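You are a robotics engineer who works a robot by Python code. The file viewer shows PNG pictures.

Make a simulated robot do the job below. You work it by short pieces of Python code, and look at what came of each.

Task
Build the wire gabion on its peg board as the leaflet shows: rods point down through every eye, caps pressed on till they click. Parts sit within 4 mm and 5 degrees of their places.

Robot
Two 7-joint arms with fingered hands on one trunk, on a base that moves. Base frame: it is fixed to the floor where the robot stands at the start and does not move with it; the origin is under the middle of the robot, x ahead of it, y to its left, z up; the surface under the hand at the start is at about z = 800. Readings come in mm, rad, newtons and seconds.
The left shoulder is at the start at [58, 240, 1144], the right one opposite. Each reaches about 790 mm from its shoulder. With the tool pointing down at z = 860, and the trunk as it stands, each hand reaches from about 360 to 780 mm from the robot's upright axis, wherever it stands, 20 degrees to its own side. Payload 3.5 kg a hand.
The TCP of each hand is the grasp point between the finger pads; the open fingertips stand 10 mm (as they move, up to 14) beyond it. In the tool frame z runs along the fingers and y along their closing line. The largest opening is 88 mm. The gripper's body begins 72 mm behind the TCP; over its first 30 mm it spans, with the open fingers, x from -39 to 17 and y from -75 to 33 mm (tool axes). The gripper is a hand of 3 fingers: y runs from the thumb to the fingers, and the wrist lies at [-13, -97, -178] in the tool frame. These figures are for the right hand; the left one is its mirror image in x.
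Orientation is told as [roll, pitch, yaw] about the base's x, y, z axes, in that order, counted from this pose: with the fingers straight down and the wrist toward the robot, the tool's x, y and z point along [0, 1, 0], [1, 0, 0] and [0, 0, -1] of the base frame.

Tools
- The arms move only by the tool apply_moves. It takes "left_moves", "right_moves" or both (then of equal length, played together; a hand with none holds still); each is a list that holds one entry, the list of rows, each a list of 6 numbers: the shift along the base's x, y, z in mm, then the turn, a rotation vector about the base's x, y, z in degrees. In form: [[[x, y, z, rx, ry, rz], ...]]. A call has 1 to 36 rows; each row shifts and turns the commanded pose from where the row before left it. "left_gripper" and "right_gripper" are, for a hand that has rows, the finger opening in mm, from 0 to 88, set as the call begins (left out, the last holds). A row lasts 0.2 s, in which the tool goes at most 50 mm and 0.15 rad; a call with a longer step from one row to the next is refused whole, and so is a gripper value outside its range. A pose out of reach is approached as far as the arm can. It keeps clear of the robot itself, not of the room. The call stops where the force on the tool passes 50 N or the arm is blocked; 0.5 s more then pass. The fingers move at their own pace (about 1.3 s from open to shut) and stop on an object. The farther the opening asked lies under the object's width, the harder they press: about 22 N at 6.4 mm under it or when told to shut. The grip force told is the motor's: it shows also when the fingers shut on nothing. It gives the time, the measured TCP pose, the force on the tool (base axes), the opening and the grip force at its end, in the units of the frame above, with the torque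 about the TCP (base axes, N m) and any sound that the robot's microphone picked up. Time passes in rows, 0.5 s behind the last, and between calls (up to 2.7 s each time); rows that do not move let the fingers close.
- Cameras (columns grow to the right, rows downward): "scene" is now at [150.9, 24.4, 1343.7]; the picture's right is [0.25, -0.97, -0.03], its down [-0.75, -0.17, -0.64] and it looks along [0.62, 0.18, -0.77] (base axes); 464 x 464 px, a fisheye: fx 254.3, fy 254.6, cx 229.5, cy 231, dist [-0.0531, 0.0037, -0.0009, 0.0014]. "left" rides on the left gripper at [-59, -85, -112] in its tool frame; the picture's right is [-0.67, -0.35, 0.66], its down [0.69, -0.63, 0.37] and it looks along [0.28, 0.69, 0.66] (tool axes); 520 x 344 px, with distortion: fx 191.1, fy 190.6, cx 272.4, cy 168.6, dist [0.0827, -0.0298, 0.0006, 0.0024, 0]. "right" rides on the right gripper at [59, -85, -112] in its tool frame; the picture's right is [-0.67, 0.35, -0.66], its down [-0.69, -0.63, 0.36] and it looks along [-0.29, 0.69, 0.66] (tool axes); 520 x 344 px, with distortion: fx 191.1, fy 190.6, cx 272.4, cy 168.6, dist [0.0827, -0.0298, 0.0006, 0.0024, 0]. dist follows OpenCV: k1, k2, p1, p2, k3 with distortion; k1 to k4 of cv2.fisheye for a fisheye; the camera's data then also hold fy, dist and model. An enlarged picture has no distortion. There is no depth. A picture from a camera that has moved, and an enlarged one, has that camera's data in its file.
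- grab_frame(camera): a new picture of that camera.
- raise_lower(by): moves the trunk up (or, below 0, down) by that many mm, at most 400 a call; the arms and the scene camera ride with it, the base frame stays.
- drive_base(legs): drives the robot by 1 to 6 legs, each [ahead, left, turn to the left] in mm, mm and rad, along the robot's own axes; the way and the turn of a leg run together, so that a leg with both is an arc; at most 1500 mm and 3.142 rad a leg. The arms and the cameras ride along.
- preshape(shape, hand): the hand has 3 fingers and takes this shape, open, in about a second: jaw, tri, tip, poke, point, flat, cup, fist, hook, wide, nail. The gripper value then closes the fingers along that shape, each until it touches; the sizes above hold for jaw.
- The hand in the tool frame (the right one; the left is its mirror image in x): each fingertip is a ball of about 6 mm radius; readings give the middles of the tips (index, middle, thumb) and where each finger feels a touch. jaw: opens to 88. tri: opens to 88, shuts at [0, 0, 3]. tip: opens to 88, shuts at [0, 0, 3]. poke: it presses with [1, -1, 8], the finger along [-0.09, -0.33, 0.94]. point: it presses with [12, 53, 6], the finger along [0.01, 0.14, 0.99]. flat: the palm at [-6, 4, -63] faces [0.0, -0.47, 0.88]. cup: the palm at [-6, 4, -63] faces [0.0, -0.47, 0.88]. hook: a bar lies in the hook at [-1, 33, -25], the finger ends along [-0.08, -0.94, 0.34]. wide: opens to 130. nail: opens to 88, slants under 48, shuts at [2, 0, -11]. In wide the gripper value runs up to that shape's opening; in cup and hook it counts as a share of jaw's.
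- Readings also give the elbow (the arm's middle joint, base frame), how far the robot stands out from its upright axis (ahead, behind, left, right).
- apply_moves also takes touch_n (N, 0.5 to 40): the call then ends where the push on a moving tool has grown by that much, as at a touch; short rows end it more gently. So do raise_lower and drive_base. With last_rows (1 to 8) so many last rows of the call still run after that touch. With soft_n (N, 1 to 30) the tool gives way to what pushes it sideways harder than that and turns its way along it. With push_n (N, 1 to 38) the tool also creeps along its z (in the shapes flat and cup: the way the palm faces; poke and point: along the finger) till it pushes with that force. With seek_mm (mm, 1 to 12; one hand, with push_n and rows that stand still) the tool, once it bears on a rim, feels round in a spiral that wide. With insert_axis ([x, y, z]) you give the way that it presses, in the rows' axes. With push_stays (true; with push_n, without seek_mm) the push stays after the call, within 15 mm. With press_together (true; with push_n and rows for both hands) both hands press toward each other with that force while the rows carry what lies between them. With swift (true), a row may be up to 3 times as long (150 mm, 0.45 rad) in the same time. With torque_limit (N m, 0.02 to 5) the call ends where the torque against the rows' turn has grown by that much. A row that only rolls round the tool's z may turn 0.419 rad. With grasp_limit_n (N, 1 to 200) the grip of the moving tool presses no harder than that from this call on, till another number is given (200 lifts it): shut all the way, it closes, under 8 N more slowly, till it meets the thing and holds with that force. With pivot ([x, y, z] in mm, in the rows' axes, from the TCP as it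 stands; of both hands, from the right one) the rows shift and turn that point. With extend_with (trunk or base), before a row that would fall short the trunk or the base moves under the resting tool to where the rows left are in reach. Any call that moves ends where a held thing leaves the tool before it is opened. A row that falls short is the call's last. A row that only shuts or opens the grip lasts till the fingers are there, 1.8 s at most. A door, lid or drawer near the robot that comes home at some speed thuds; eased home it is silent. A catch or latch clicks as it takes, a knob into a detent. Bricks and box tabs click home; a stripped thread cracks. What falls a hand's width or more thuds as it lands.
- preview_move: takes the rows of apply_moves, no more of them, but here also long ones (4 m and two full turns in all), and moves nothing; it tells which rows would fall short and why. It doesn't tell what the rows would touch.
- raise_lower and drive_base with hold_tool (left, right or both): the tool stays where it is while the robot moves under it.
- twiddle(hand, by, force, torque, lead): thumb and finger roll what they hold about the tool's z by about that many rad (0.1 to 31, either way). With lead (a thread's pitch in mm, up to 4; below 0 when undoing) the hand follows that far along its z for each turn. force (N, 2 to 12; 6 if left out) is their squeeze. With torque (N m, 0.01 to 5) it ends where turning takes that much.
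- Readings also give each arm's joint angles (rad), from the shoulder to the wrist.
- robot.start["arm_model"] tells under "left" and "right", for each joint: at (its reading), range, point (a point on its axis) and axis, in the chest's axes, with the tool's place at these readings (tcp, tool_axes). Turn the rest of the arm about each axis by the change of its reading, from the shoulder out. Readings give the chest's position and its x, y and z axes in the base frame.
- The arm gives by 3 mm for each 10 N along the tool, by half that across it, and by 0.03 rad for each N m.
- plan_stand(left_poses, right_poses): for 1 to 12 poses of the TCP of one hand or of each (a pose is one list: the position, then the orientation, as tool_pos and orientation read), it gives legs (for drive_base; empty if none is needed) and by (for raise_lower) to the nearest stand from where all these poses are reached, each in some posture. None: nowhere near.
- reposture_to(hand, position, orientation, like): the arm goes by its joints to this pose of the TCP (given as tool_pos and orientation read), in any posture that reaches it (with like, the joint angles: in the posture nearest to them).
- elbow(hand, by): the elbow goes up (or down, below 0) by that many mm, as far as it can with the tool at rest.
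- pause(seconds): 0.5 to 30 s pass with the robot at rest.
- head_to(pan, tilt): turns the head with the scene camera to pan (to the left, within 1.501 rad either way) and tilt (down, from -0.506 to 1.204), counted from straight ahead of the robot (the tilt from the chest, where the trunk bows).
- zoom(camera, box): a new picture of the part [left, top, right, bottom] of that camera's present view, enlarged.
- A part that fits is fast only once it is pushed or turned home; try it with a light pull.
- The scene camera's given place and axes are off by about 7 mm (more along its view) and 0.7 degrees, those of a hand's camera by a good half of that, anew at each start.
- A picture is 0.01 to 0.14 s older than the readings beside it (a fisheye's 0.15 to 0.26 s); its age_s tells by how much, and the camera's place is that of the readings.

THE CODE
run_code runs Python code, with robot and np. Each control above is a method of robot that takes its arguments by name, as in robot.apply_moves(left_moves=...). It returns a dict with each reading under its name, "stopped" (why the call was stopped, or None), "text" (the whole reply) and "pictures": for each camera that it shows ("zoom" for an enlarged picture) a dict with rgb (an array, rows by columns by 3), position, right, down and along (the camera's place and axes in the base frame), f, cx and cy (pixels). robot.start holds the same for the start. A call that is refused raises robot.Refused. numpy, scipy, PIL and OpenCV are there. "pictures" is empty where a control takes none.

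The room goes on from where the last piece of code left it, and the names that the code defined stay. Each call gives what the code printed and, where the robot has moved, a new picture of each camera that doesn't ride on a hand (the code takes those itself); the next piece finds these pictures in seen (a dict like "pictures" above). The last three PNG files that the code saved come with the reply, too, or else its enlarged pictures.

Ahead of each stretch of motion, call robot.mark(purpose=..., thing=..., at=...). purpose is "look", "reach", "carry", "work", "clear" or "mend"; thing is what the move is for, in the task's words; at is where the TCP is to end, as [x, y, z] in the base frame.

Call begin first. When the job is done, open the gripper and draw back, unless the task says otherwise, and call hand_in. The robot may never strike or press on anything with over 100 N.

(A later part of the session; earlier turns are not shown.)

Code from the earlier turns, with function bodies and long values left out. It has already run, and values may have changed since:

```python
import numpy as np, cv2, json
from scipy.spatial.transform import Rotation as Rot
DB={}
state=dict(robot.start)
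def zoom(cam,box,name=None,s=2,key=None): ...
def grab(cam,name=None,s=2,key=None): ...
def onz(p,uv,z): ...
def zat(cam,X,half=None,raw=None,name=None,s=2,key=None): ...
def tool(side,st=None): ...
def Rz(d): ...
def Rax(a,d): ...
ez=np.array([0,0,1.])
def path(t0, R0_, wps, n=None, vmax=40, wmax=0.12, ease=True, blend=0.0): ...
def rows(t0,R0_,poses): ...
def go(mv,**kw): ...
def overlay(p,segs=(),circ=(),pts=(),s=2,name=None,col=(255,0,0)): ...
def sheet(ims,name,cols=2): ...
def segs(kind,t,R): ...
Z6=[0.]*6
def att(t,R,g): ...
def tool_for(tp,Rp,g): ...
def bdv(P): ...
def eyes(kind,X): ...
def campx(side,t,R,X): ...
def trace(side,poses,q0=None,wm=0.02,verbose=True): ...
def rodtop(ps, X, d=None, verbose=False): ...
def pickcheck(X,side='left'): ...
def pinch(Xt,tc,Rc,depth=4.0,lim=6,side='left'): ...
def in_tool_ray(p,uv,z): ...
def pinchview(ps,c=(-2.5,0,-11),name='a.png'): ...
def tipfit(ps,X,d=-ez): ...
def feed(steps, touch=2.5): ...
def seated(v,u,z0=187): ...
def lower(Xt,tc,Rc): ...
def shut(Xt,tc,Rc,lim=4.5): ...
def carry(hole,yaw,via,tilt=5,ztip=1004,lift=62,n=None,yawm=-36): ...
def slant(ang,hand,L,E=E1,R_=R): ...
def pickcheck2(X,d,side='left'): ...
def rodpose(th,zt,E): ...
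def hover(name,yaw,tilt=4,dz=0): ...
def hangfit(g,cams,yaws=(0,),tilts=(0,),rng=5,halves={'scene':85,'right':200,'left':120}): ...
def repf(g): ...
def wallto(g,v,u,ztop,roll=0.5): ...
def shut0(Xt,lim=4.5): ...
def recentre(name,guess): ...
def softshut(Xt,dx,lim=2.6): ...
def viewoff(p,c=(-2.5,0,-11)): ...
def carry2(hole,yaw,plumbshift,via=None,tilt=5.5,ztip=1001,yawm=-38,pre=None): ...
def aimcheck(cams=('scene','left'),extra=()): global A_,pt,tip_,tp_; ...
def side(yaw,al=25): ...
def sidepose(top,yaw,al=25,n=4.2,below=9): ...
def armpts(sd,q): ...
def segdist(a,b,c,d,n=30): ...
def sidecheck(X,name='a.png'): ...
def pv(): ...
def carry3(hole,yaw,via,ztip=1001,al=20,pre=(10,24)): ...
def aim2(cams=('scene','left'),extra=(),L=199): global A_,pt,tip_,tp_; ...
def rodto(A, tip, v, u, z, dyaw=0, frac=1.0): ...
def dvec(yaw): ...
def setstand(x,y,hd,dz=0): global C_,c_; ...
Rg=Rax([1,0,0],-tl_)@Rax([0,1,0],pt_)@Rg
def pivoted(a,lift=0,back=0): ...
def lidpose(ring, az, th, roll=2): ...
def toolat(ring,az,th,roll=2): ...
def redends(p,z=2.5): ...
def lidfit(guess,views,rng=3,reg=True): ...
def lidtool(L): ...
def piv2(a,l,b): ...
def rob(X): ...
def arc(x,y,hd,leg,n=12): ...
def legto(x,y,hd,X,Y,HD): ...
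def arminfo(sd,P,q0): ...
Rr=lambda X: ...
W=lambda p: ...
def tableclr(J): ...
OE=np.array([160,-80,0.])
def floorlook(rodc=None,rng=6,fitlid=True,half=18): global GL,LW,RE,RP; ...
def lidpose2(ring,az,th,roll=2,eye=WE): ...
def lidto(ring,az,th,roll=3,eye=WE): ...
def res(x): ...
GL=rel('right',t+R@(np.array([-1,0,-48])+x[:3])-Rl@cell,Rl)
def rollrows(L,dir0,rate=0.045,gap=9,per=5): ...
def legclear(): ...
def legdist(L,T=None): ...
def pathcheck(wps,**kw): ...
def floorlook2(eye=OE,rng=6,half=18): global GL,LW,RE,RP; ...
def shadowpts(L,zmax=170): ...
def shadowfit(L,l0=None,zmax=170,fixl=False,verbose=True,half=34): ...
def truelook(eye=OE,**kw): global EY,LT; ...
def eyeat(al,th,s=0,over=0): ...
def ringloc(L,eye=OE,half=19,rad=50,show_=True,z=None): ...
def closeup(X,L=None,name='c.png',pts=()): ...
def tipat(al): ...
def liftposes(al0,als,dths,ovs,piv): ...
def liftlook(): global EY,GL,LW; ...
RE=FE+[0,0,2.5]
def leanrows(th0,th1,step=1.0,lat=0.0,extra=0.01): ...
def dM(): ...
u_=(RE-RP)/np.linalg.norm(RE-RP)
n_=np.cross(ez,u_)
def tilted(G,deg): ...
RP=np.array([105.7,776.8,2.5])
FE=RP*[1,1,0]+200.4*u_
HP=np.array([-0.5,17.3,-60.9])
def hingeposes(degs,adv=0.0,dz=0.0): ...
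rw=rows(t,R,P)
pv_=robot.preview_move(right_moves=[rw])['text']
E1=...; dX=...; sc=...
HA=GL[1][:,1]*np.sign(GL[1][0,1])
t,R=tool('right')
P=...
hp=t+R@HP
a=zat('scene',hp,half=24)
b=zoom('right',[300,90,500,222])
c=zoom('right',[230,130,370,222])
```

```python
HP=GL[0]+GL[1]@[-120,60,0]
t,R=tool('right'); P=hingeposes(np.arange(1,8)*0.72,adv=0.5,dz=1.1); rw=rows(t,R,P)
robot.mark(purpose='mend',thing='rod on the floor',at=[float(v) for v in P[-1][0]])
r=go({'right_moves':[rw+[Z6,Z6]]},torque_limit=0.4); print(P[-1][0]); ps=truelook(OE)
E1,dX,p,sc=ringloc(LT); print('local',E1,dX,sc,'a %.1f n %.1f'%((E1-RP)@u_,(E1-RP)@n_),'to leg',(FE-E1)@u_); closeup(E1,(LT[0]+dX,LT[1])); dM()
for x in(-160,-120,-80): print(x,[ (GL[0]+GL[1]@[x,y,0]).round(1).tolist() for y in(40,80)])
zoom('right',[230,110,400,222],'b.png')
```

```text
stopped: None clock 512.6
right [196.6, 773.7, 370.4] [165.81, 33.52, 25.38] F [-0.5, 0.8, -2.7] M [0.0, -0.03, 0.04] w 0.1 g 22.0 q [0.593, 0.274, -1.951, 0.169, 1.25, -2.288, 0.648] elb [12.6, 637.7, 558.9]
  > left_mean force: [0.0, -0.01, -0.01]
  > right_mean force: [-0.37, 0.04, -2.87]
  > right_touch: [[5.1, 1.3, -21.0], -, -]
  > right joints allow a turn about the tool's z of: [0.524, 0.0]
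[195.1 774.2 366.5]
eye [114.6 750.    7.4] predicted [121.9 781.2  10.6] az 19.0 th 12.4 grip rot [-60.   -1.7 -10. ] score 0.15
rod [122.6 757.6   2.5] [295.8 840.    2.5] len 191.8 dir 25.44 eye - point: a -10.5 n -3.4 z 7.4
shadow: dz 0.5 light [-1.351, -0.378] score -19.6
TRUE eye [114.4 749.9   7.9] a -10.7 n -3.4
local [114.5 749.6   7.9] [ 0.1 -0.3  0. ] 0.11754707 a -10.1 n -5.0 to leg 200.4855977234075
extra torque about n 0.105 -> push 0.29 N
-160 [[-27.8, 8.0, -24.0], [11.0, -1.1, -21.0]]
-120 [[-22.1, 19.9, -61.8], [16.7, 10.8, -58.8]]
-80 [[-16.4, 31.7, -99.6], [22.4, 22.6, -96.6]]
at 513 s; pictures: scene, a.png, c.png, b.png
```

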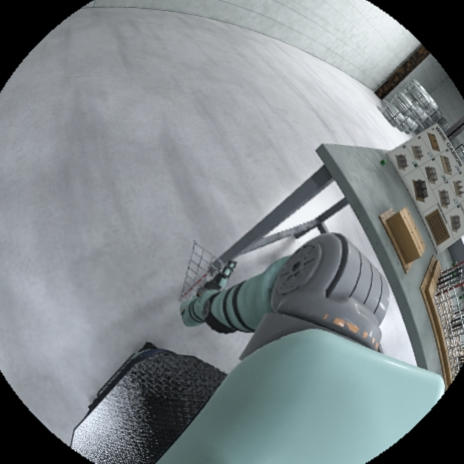

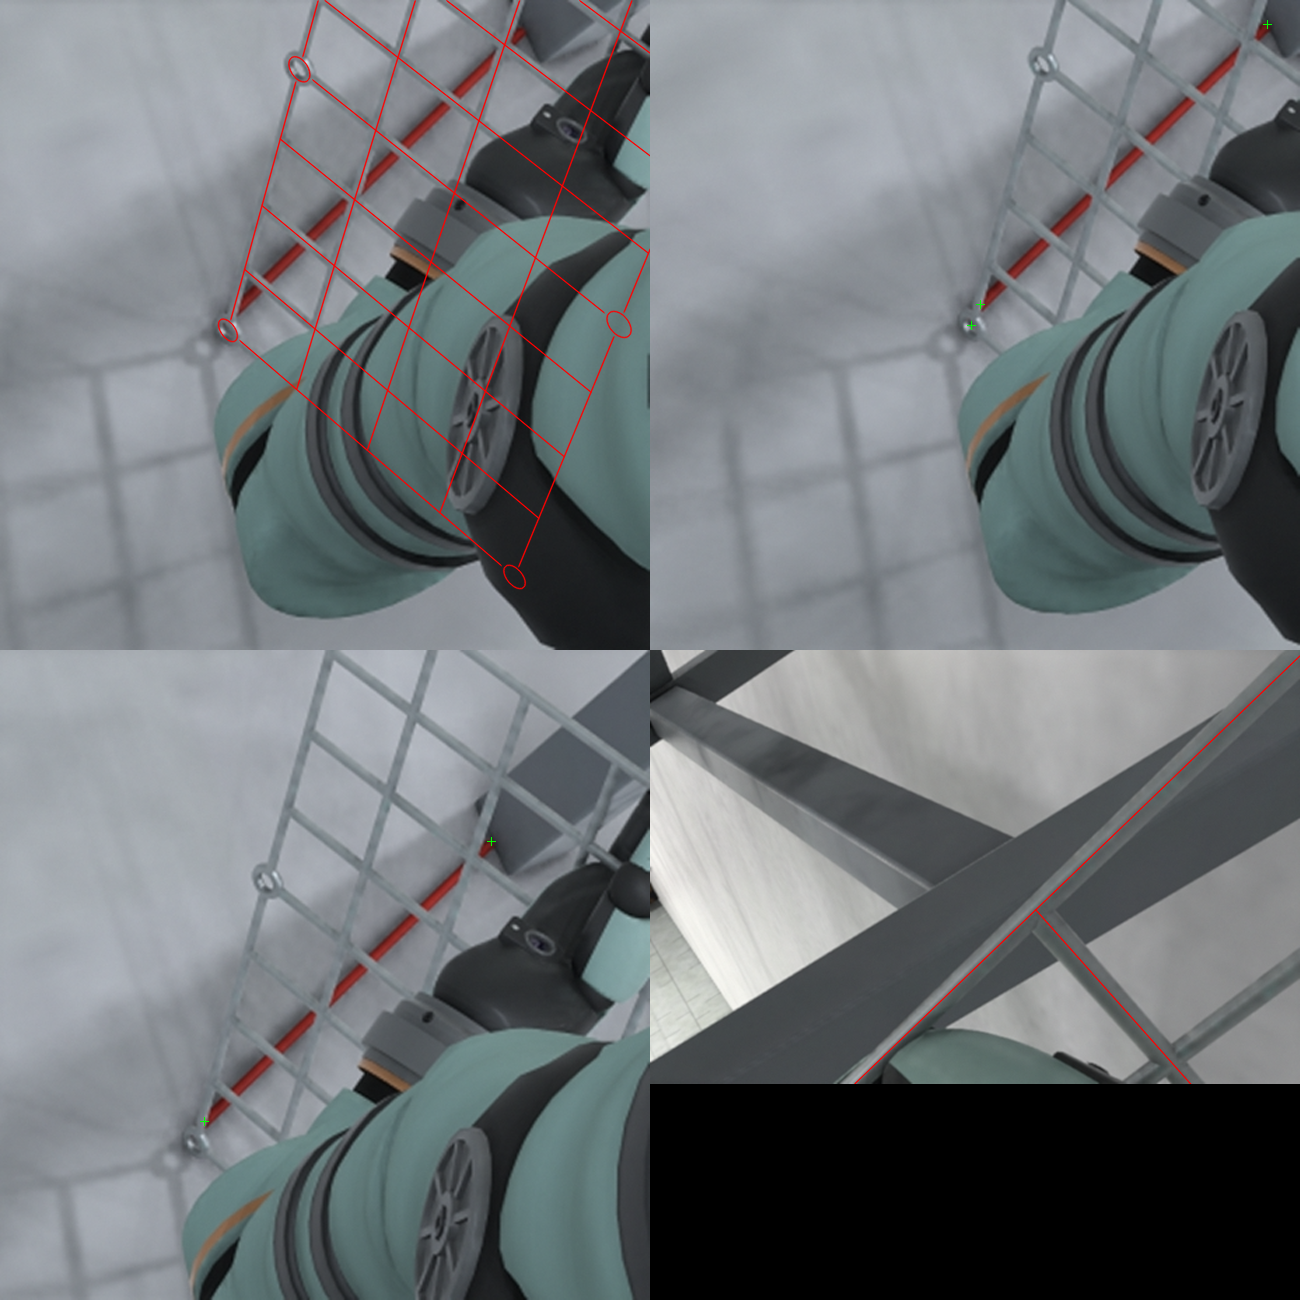

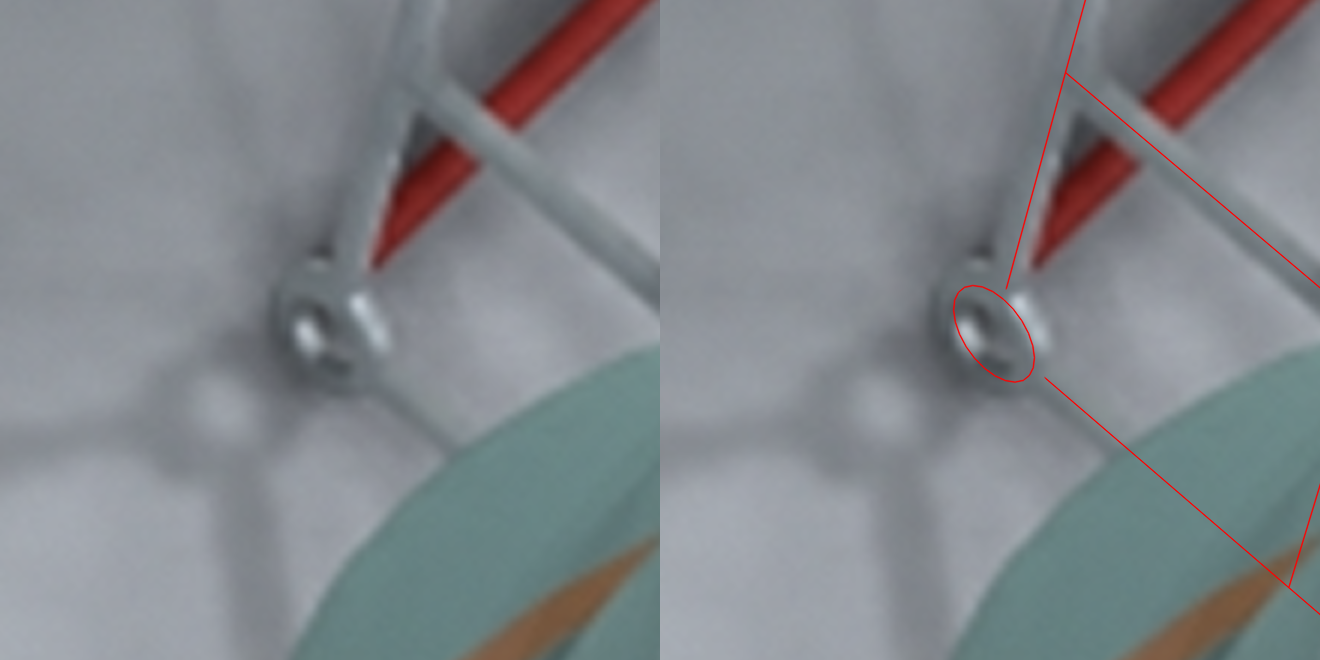

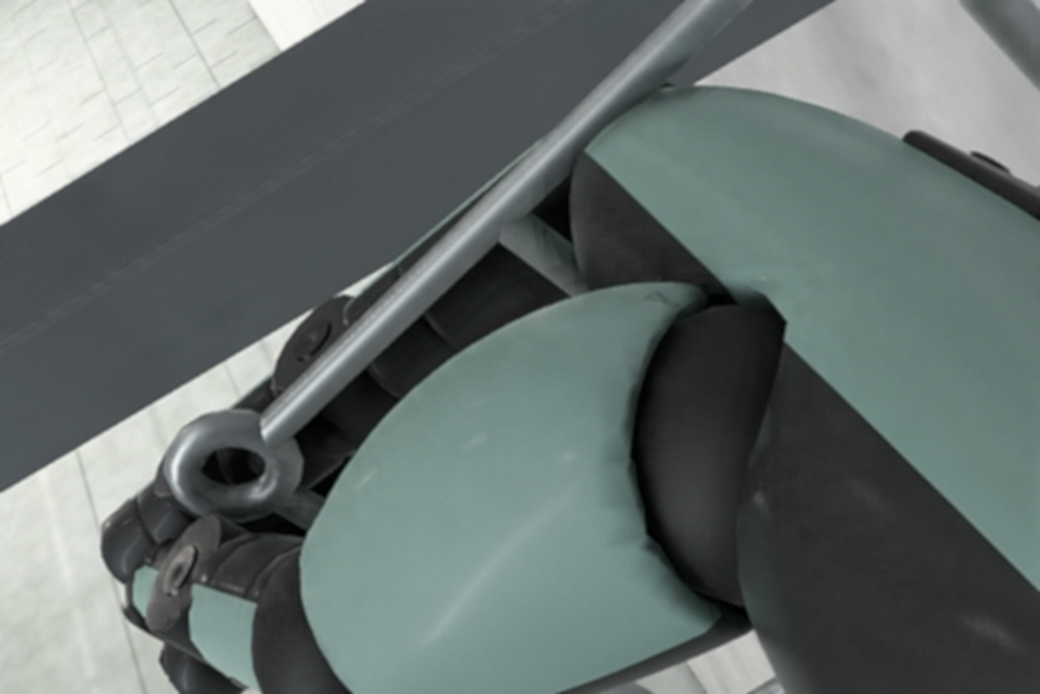

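```python
u_=(RE-RP)/np.linalg.norm(RE-RP); n_=np.cross(ez,u_); FE=np.array([296.0,839.6,0])
HA=GL[1][:,1]*np.sign(GL[1][0,1]); HP=GL[0]+GL[1]@[-120,60,0]; t,R=tool('right')
P=hingeposes(-np.arange(1,8)*1.0,adv=0,dz=-0.8); rw=rows(t,R,P); print(np.round(rw,1).tolist()); print(robot.preview_move(right_moves=[rw])['text'])
arminfo('right',P[::2],state['right_joint angles'])
# the turned-round poses for the pull
G30=tilted(GL,28); G45=tilted(GL,12)
for G,nm in((G45,-48),(G30,-32)):
  for az,th,roll in[(193,15,-12),(193,22,-12),(193,15,-18)]:
    T=tool_for(*lidpose2(FE-dvec(13)*202+[0,0,7],az,th,roll,OE),G)
    for sg in(1,-1):
        q=np.array([0.13,0.28,-0.24,1.03,-0.53,-2.07,-0.02]); T0=tool_for(*lidpose2([110,760,40],19,12,-18,OE),G45)
        Ps=[]
        for f in np.linspace(0,1,13):
            a_=19+f*((az-19) if sg>0 else (az-19-360)); Tk=tool_for(*lidpose2([0,0,0],a_,12+f*(th-12),-18+f*(roll+18),OE),G45 if f<1 else G)
            w0=T0[0]+T0[1]@[-13,-97,-178]; w1=T[0]+T[1]@[-13,-97,-178]; w=w0+(w1-w0)*f+[0,0,50*np.sin(np.pi*f)]; Ps.append((w-Tk[1]@[-13,-97,-178],Tk[1]))
        Q=trace('right',Ps,q0=q,verbose=False); print(nm,az,th,roll,sg,end=' '); arminfo('right',[T],Q[-1])
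```

```text
[[1.0, 0.3, -0.4, -0.4, 0.8, -0.4], [1.0, 0.3, -0.5, -0.4, 0.8, -0.4], [1.0, 0.3, -0.5, -0.4, 0.8, -0.4], [1.0, 0.3, -0.5, -0.4, 0.8, -0.4], [1.0, 0.3, -0.5, -0.4, 0.8, -0.4], [1.0, 0.2, -0.5, -0.4, 0.8, -0.4], [1.0, 0.2, -0.5, -0.4, 0.8, -0.4]]
every row is in reach
right fingertips at the last pose, as now bent (base frame): [[208.0, 773.0, 368.0], [195.0, 781.0, 369.0], [202.0, 775.0, 367.0]]
    [198. 774. 370.] [0.61, 0.32, -1.9, 0.28, 1.26, -2.36, 0.71] m 0.24 el [ 22. 652. 565.] wr [ 49. 670. 280.] err 0.1 table 283
    [200. 775. 369.] [0.63, 0.41, -1.85, 0.46, 1.31, -2.48, 0.82] m 0.39 el [ 37. 674. 571.] wr [ 47. 672. 284.] err 0.1 table 274
    [201. 775. 368.] [0.64, 0.47, -1.83, 0.57, 1.35, -2.52, 0.88] m 0.34 el [ 46. 688. 576.] wr [ 45. 673. 290.] err 0.1 table 269
    [203. 776. 367.] [0.66, 0.5, -1.83, 0.65, 1.37, -2.53, 0.91] m 0.33 el [ 51. 698. 581.] wr [ 43. 675. 295.] err 0.0 table 264
-48 193 15 -12 1     [-27. 844. 352.] [0.71, 0.7, -1.54, 0.2, -1.96, -2.21, 1.16] m 0.16 el [ 76. 748. 609.] wr [167. 876. 368.] err 16.3 table 240
-48 193 15 -12 -1     [-27. 844. 352.] [0.77, 0.53, 2.19, 0.19, 0.84, -2.57, 1.44] m 0.16 el [ 76. 748. 609.] wr [167. 876. 368.] err 16.2 table 240
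-48 193 22 -12 1     [-67. 835. 336.] [0.76, 0.64, -1.62, 0.2, -2.03, -2.07, 1.07] m 0.16 el [ 56. 749. 603.] wr [128. 877. 356.] err 10.9 table 256
-48 193 22 -12 -1     [-67. 835. 336.] [0.81, 0.47, 2.17, 0.2, 0.66, -2.39, 1.29] m 0.16 el [ 55. 749. 603.] wr [128. 877. 356.] err 10.9 table 256
-48 193 15 -18 1     [-20. 806. 358.] [0.68, 0.68, -1.53, 0.2, -1.98, -2.31, 1.06] m 0.16 el [ 78. 740. 606.] wr [171. 859. 361.] err 12.8 table 240
-48 193 15 -18 -1     [-20. 806. 358.] [0.75, 0.51, 2.25, 0.19, 0.82, -2.72, 1.37] m 0.14 el [ 78. 740. 606.] wr [170. 859. 361.] err 12.7 table 240
-32 193 15 -12 1     [-40. 843. 342.] [0.74, 0.69, -1.57, 0.2, -2.08, -2.05, 1.06] m 0.17 el [ 70. 753. 609.] wr [155. 884. 368.] err 5.7 table 244
-32 193 15 -12 -1     [-40. 843. 342.] [0.8, 0.52, 2.3, 0.2, 0.51, -2.36, 1.25] m 0.16 el [ 69. 753. 609.] wr [155. 884. 368.] err 5.7 table 245
-32 193 22 -12 1     [-79. 834. 324.] [0.79, 0.64, -1.67, 0.22, -2.12, -1.9, 0.98] m 0.18 el [ 51. 754. 604.] wr [115. 883. 356.] err 1.2 table 258
-32 193 22 -12 -1     [-79. 834. 324.] [0.84, 0.45, 2.25, 0.21, 0.4, -2.21, 1.16] m 0.18 el [ 46. 753. 602.] wr [115. 883. 356.] err 1.2 table 262
-32 193 15 -18 1     [-33. 806. 348.] [0.7, 0.68, -1.55, 0.21, -2.08, -2.13, 0.95] m 0.18 el [ 75. 741. 605.] wr [162. 860. 358.] err 1.9 table 242
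-32 193 15 -18 -1     [-33. 806. 348.] [0.77, 0.5, 2.35, 0.2, 0.52, -2.48, 1.17] m 0.17 el [ 72. 741. 604.] wr [162. 860. 358.] err 1.8 table 245
at 513 s; pictures: scene
```

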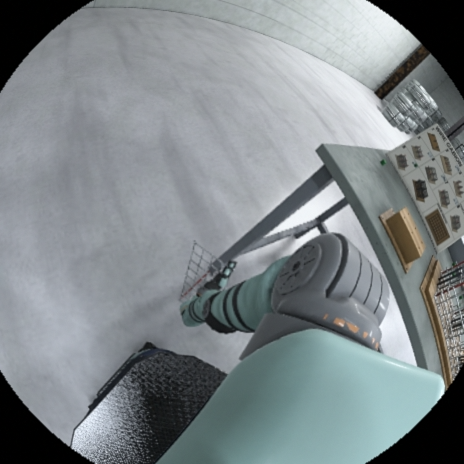

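```python
P=hingeposes(-np.arange(1,8)*1.0,adv=0,dz=-0.5); rw=rows(t,R,P)
robot.mark(purpose='mend',thing='rod on the floor',at=[float(v) for v in P[-1][0]])
r=go({'right_moves':[rw+[Z6,Z6]]}); print(P[-1][0]); GL=tilted(GL,7); ps=truelook(OE)
E1,dX,p,sc=ringloc(LT); print('local',E1,dX,sc,'to leg',np.linalg.norm((FE-E1)[:2])); closeup(E1,(LT[0]+dX,LT[1])); dM()
```

```text
stopped: None clock 514.9
right [204.1, 775.9, 365.4] [165.53, 39.3, 22.57] F [1.1, 0.7, 0.0] M [-0.02, -0.24, 0.02] w 0.1 g 22.1 q [0.651, 0.496, -1.827, 0.628, 1.353, -2.517, 0.885] elb [51.3, 692.4, 579.7]
  > left_mean force: [-0.13, -0.16, 0.06]
  > right_mean force: [0.87, -0.08, 0.61]
  > right_touch: [[6.1, 14.8, -58.5], [-9.7, 20.3, -59.5], [3.8, -5.6, -17.6]]
  > right joints allow a turn about the tool's z of: [0.873, -0.175]
[203.4 775.6 367.3]
eye [113.  750.3   7.5] predicted [119.7 750.7   3.9] az 12.6 th 13.6 grip rot [-56.8   2.  -13.2] score 0.11
rod [121.6 757.    2.5] [295.1 839.7   2.5] len 192.1 dir 25.48 eye - point: a -10.7 n -2.4 z 7.5
shadow: dz -0.7 light [-1.352, -0.383] score -20.5
TRUE eye [113.3 750.3   6.8] a -10.4 n -2.4
local [113.8 750.    6.8] [ 0.6 -0.3  0. ] 0.10876959 to leg 203.01738311565566
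extra torque about n -0.055 -> push -0.15 N
at 515 s; pictures: scene, a.png, b.png, c.png
```

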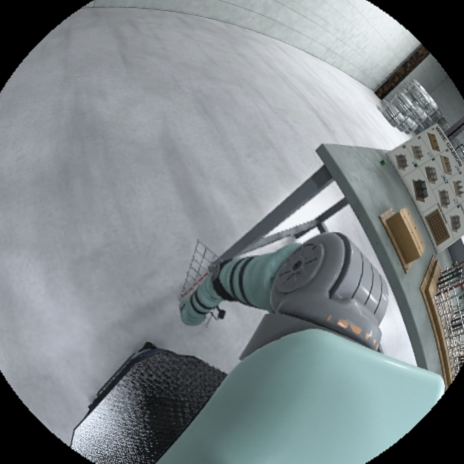

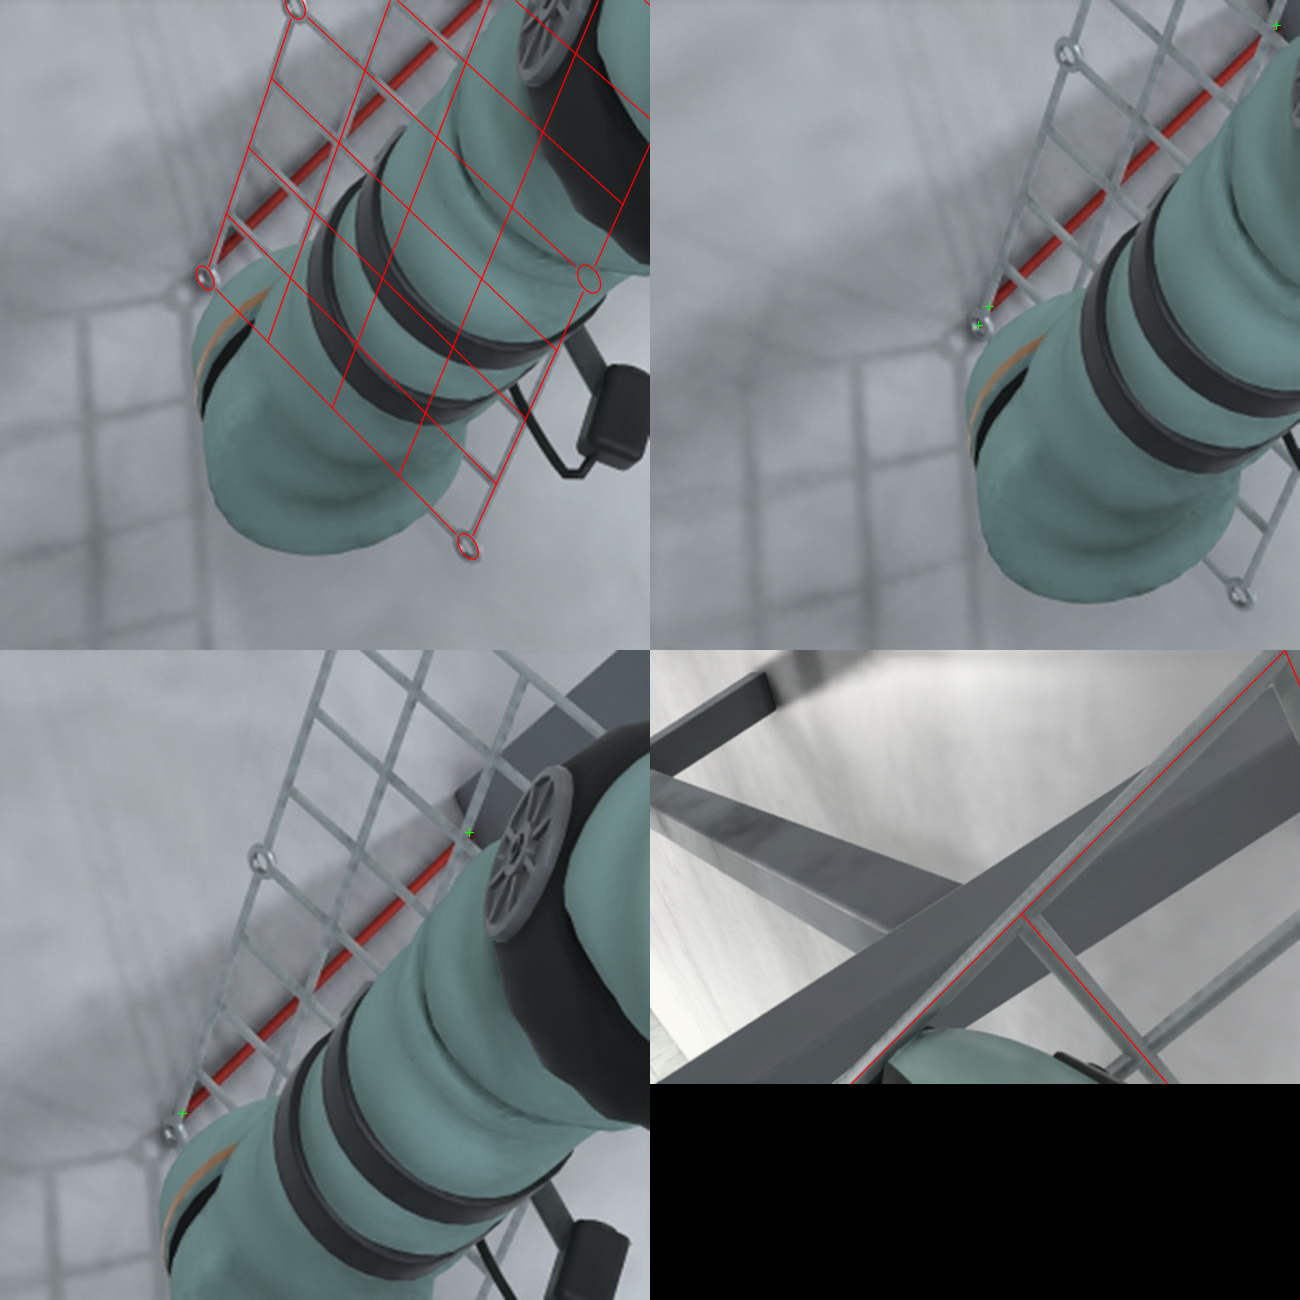

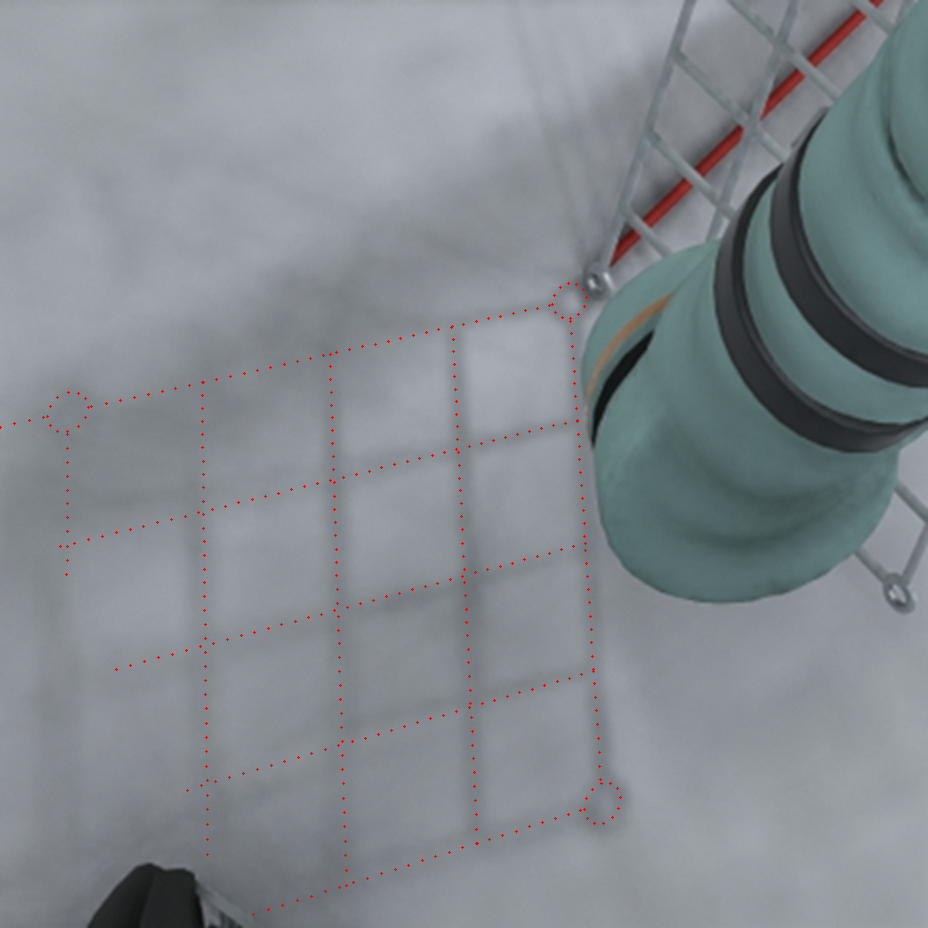

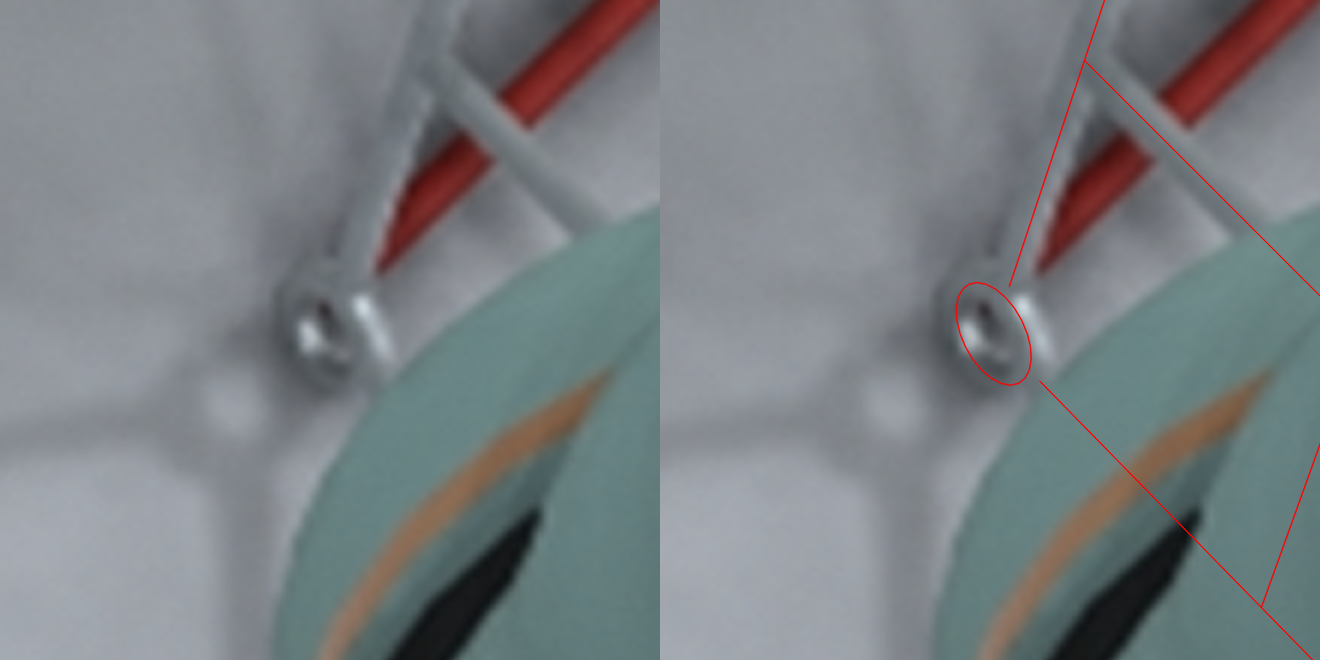

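```python
def hingeM():
    t,R=tool('right'); hp=t+R@(GL[0]+GL[1]@[-120,60,0]); ax=R@(GL[1][:,1]*np.sign(GL[1][0,1]))
    F=np.array(state.get('right_mean force',state['right_ft_force']),float); M=np.array(state['right_wrist_torque'])+np.cross((t-hp)/1000,F)
    print('torque about the hinge %.2f (+ = pulling side)'%(M@ax))
def leanback(degs,dz=0.0):
    t,R=tool('right'); hp=t+R@(GL[0]+GL[1]@[-120,60,0]); ax=R@(GL[1][:,1]*np.sign(GL[1][0,1])); e=EY-[0,0,5]; P=[]
    for dg in degs: P.append((t+(e+Rax(ax,dg)@(hp-e)-hp)+[0,0,dz*dg/degs[-1]],R))
    return P
hingeM(); t,R=tool('right'); P=leanback(np.array([0.5,1.3,2.3,3.3,4.3,5.3,6.3,7.3,8]),dz=-0.7); rw=rows(t,R,P); print(np.round(rw,1)[:,:3].tolist())
robot.mark(purpose='mend',thing='lid',at=[float(v) for v in P[-1][0]])
r=go({'right_moves':[rw+[Z6,Z6]]}); GL=tilted(GL,5); ps=truelook(OE,rng=10); hingeM()
for x in(-160,-120,-80): print(x,[ (GL[0]+GL[1]@[x,y,0]).round(1).tolist() for y in(40,80)])
zoom('right',[230,110,400,222],'b.png')
```

```text
torque about the hinge 0.18 (+ = pulling side)
[[-2.4, -0.5, 0.5], [-3.8, -0.9, 0.8], [-4.7, -1.1, 0.9], [-4.7, -1.2, 0.8], [-4.7, -1.2, 0.8], [-4.8, -1.3, 0.7], [-4.8, -1.3, 0.6], [-4.8, -1.3, 0.5], [-3.3, -1.0, 0.3]]
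stopped: None clock 517.3
right [164.8, 766.7, 370.4] [165.7, 39.53, 22.69] F [0.2, 0.1, -2.4] M [0.04, -0.12, -0.02] w 0.1 g 21.6 q [0.7, 0.492, -1.845, 0.752, 1.674, -2.84, 1.18] elb [37.9, 707.2, 581.1]
  > left_mean force: [0.18, 0.06, 0.33]
  > right_mean force: [0.75, 0.07, -2.54]
  > right_touch: [[7.3, 14.6, -59.9], [-10.2, 20.5, -60.1], [4.0, -6.9, -21.1]]
  > right joints allow a turn about the tool's z of: [0.698, -0.349]
eye [ 77.7 756.4  10.5] predicted [ 95.3 746.9   8. ] az 14.9 th 12.2 grip rot [-54.1   2.3 -10.3] score 0.09
rod [115.  754.    2.5] [169.4 780.6   2.5] len 60.6 dir 26.10 eye - point: a -32.4 n 18.6 z 10.5
shadow: dz -1.0 light [-1.364, -0.38] score -16.7
TRUE eye [ 78.  756.5   9.5] a -32.1 n 18.6
torque about the hinge 0.01 (+ = pulling side)
-160 [[-24.2, 6.7, -22.6], [14.4, -3.9, -22.6]]
-120 [[-19.9, 22.4, -59.2], [18.7, 11.9, -59.1]]
-80 [[-15.5, 38.1, -95.7], [23.1, 27.6, -95.6]]
at 517 s; pictures: scene, a.png, b.png
```

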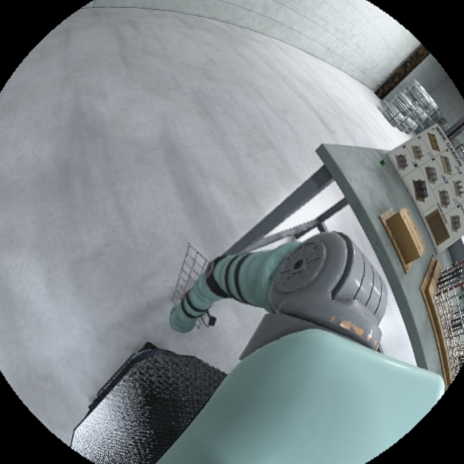

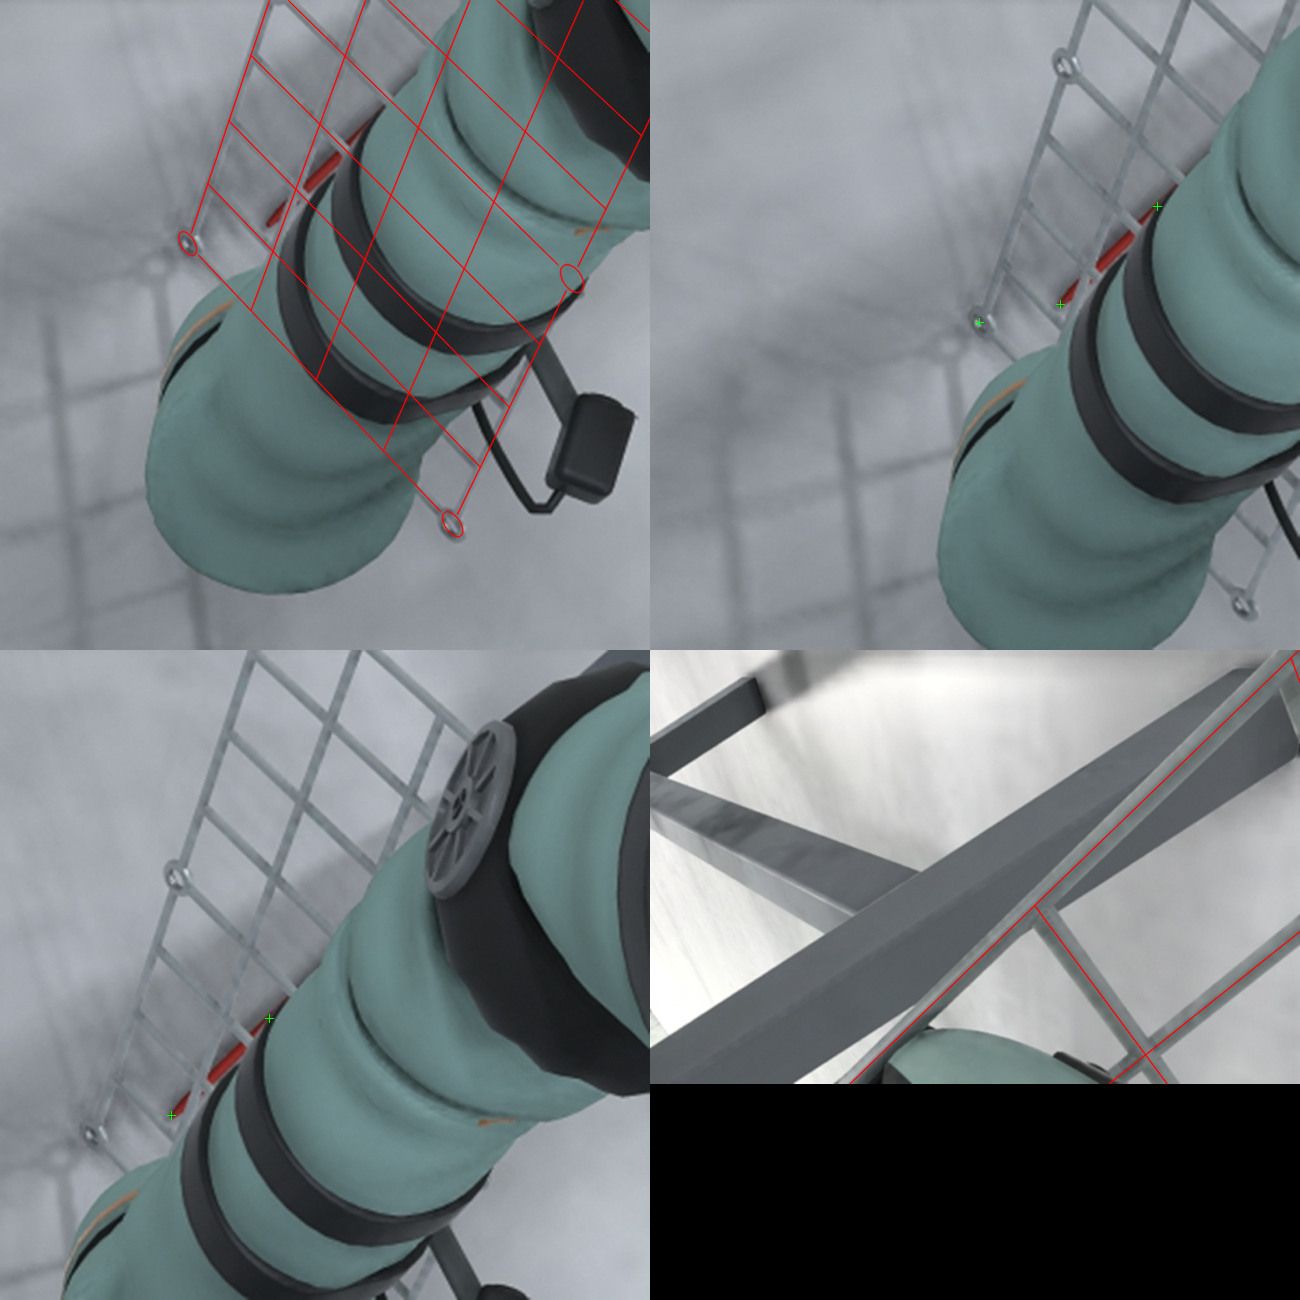

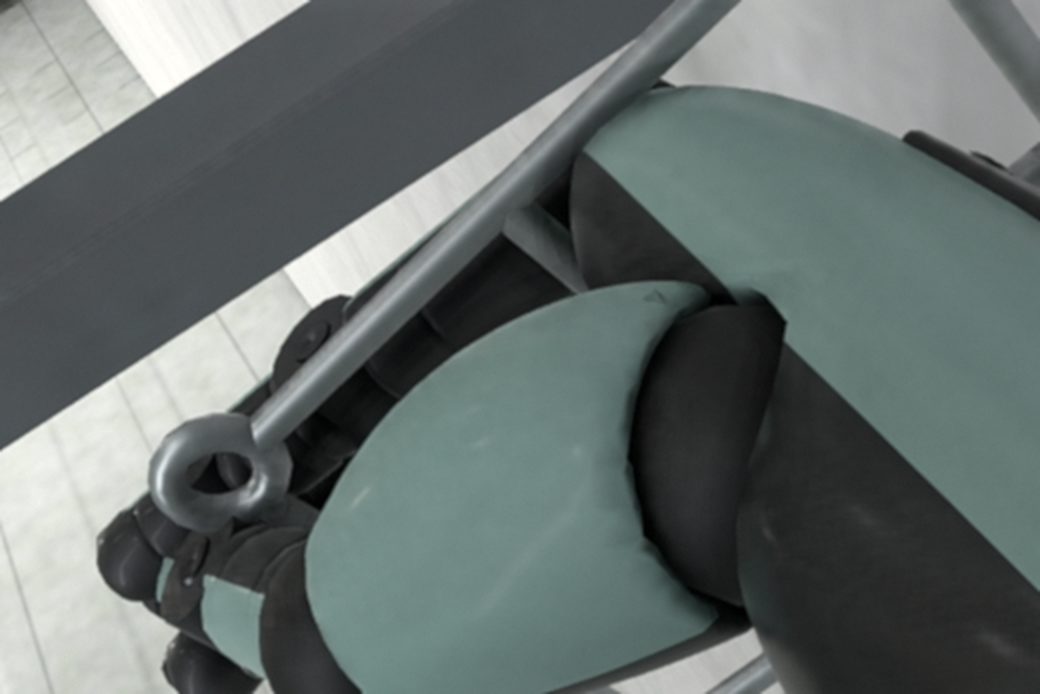

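```python
RP=np.array([115.0,753.8,2.5]); RE=np.array([296.0,839.6,2.5]); u_=(RE-RP)/np.linalg.norm(RE-RP); n_=np.cross(ez,u_)
p=zoom('scene',[60,320,240,464],'a.png',2); print(p['rgb'].shape)
s=grab('scene')
for z in(0,100,150,200,250,300):
    print(z,[rob(X).round(0)[:2].tolist() for X in onz(s,np.array([[73,430],[110,385],[149,343],[155,350],[180,351],[205,356],[227,371]],float),z)])
print(robot.start.get('stands out'))
```

```text
(464, 464, 3)
0 [[193.0, 345.0], [207.0, 56.0], [204.0, -194.0], [168.0, -189.0], [88.0, -256.0], [-9.0, -308.0], [-132.0, -315.0]]
100 [[203.0, 305.0], [216.0, 44.0], [214.0, -183.0], [181.0, -177.0], [108.0, -238.0], [21.0, -286.0], [-90.0, -291.0]]
150 [[208.0, 284.0], [220.0, 38.0], [218.0, -177.0], [187.0, -172.0], [119.0, -229.0], [36.0, -274.0], [-69.0, -280.0]]
200 [[213.0, 264.0], [225.0, 31.0], [223.0, -171.0], [193.0, -166.0], [129.0, -220.0], [51.0, -263.0], [-48.0, -268.0]]
250 [[218.0, 244.0], [229.0, 25.0], [227.0, -165.0], [200.0, -161.0], [139.0, -211.0], [65.0, -251.0], [-27.0, -256.0]]
300 [[223.0, 223.0], [233.0, 19.0], [232.0, -159.0], [206.0, -155.0], [149.0, -203.0], [80.0, -240.0], [-7.0, -245.0]]
[481.0, 230.0, 604.0, 322.0]
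at 517 s; pictures: a.png
```

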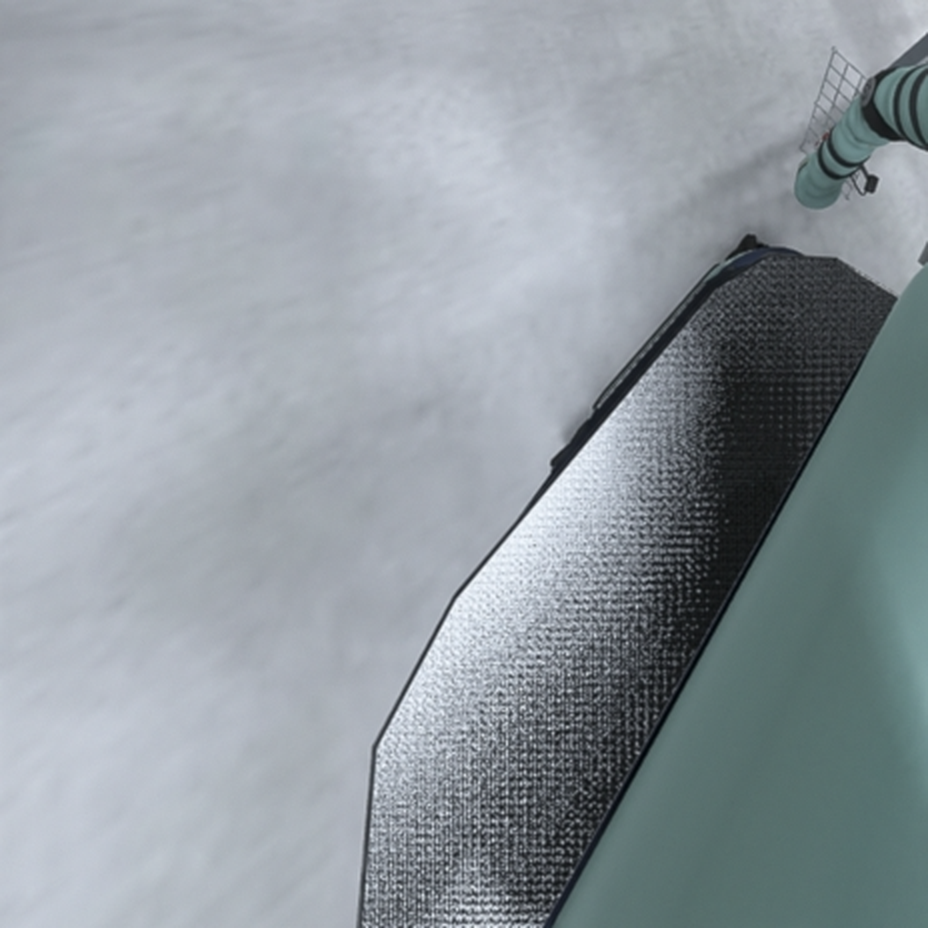

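```python
x0,y0,hd=state['robot x, y, heading']; HD=np.degrees(hd)
def hinge_pose(hp,az,th,roll,G):
    Rl=lidpose2([0,0,0],az,th,roll,OE)[1]; return tool_for(np.array(hp,float)-Rl@[-120,60,0],Rl,G)
t,R=tool('right'); L=att(t,R,GL); hp0=L[0]+L[1]@[-120,60,0]; print('hinge',hp0,'roll',np.degrees(np.arcsin(L[1][2,1]/np.cos(np.radians(12.2)))))
GT=tilted(GL,32); print(np.degrees(Rot.from_matrix(GT[1]@Rg.T).as_rotvec()).round(0))
Ta=hinge_pose(hp0+[25,15,55],25,3,-25,GL); Tb=hinge_pose(hp0+[45,40,50],35,0,-26,GT)
P=path(t,R,[Ta,Tb],n=8); Q=arminfo('right',P,state['right_joint angles']); print(robot.preview_move(right_moves=[rows(t,R,P)])['text'][:300])
NS=np.array([x0,y0,0])+Rz(HD)@[40,-70,0]; print(NS); setstand(NS[0],NS[1],HD); dB=NS-[x0,y0,0]
G28=tilted(GL,26); T0=(Tb[0]+dB,Tb[1]); camN=np.array([-226.3,638,1029.7])+dB
for az,th,roll in[(205,18,-14),(205,12,-10),(193,18,-14),(193,12,-10)]:
    e=FE-dvec(az-180)*202+[0,0,7]; T=tool_for(*lidpose2(e,az,th,roll,OE),G28); Ps=[]
    w0=T0[0]+T0[1]@[-13,-97,-178]; w1=T[0]+T[1]@[-13,-97,-178]+[0,0,30]
    for f in np.linspace(0,1,13):
        Tk=tool_for(*lidpose2([0,0,0],35+f*(az-35),f*th,-26+f*(roll+26),OE),G28); w=w0+(w1-w0)*f; Ps.append((w-Tk[1]@[-13,-97,-178],Tk[1]))
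    Qq=trace('right',Ps,q0=Q[-1],verbose=False); print(az,th,roll,'leg',min(legdist(att(*Tk,G28),Tk) for Tk in Ps),'maxq6',np.abs(np.array(Qq)).max(0).round(2).tolist()); q=arminfo('right',[T],Qq[-1])[0]
    J=armpts('right',q)[0]; S=np.linspace(e,camN,300); pts=np.vstack([np.linspace(J[3],J[5],20),np.linspace(J[5],T[0],20)]); print('     sight',np.linalg.norm(S[:,None]-pts[None],axis=2).min().round(0))
setstand(x0,y0,HD)
```

```text
hinge [148.7 744.7 315.2] roll 21.15180264306123
[-23.  -3. -13.]
    [167. 770. 382.] [0.8, 0.48, -2.14, 0.8, 1.91, -2.79, 1.24] m 0.07 el [ 24. 722. 584.] wr [ 14. 663. 303.] err 0.1 table 278
    [171. 777. 404.] [0.9, 0.46, -2.45, 0.92, 2.17, -2.78, 1.35] m 0.08 el [  7. 742. 590.] wr [ 32. 659. 316.] err 0.1 table 286
    [176. 784. 427.] [0.96, 0.48, -2.57, 1.04, 2.32, -2.86, 1.48] m 0.00 el [  3. 758. 597.] wr [ 48. 659. 331.] err 1.6 table 287
    [185. 792. 423.] [0.97, 0.54, -2.52, 1.12, 2.14, -2.77, 1.41] m 0.05 el [ 12. 771. 606.] wr [ 52. 661. 343.] err 0.0 table 281
    [194. 800. 419.] [0.98, 0.63, -2.43, 1.22, 1.93, -2.69, 1.33] m 0.14 el [ 29. 787. 619.] wr [ 53. 668. 358.] err 0.0 table 268
    [203. 808. 415.] [0.98, 0.73, -2.34, 1.32, 1.72, -2.6, 1.24] m 0.22 el [ 48. 799. 633.] wr [ 56. 675. 374.] err 0.0 table 251
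    [213. 816. 411.] [0.97, 0.82, -2.27, 1.4, 1.52, -2.5, 1.12] m 0.30 el [ 67. 809. 648.] wr [ 61. 684. 390.] err 0.1 table 229
    [217. 821. 409.] [0.96, 0.87, -2.21, 1.44, 1.41, -2.45, 1.05] m 0.36 el [ 80. 812. 657.] wr [ 64. 689. 398.] err 0.1 table 214
right hand would fall short: row 3 (row 3: joint 3, 6 at its end (1 is at the shoulder); short by 7.0 mm and 0.035 rad; another posture of the arm reaches the last pose; with extend_with the robot looks for a place from which the rows are in reach)
right fingertips at the last pose, as now bent (bas
[-102.5  412.8    0. ]
205 18 -14 leg 11 maxq6 [1.11, 0.89, 2.47, 1.44, 1.97, 2.72, 1.22]
    [-42. 749. 335.] [0.97, 0.82, -2.25, 1.03, -2.04, -1.46, 0.24] m 0.32 el [105. 880. 647.] wr [129. 854. 362.] err 0.1 table 190
     sight 39.0
205 12 -10 leg 7 maxq6 [1.08, 0.87, 2.43, 1.44, 1.93, 2.7, 1.22]
    [-20. 787. 343.] [0.89, 0.77, -2.18, 0.72, -1.96, -1.84, 0.59] m 0.39 el [109. 857. 630.] wr [154. 890. 348.] err 0.1 table 195
     sight 59.0
193 18 -14 leg 7 maxq6 [1.11, 0.91, 2.42, 1.44, 1.79, 2.68, 1.22]
    [-54. 821. 335.] [0.97, 0.83, -2.2, 0.91, -1.85, -1.58, 0.4] m 0.36 el [107. 880. 648.] wr [136. 888. 362.] err 0.1 table 189
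     sight 72.0
193 12 -10 leg 2 maxq6 [1.06, 0.88, 2.39, 1.44, 1.7, 2.67, 1.22]
    [-24. 853. 343.] [0.84, 0.72, -2.11, 0.49, -1.71, -2.0, 0.83] m 0.45 el [108. 841. 619.] wr [168. 918. 348.] err 0.2 table 200
     sight 93.0
at 517 s; pictures: scene
```

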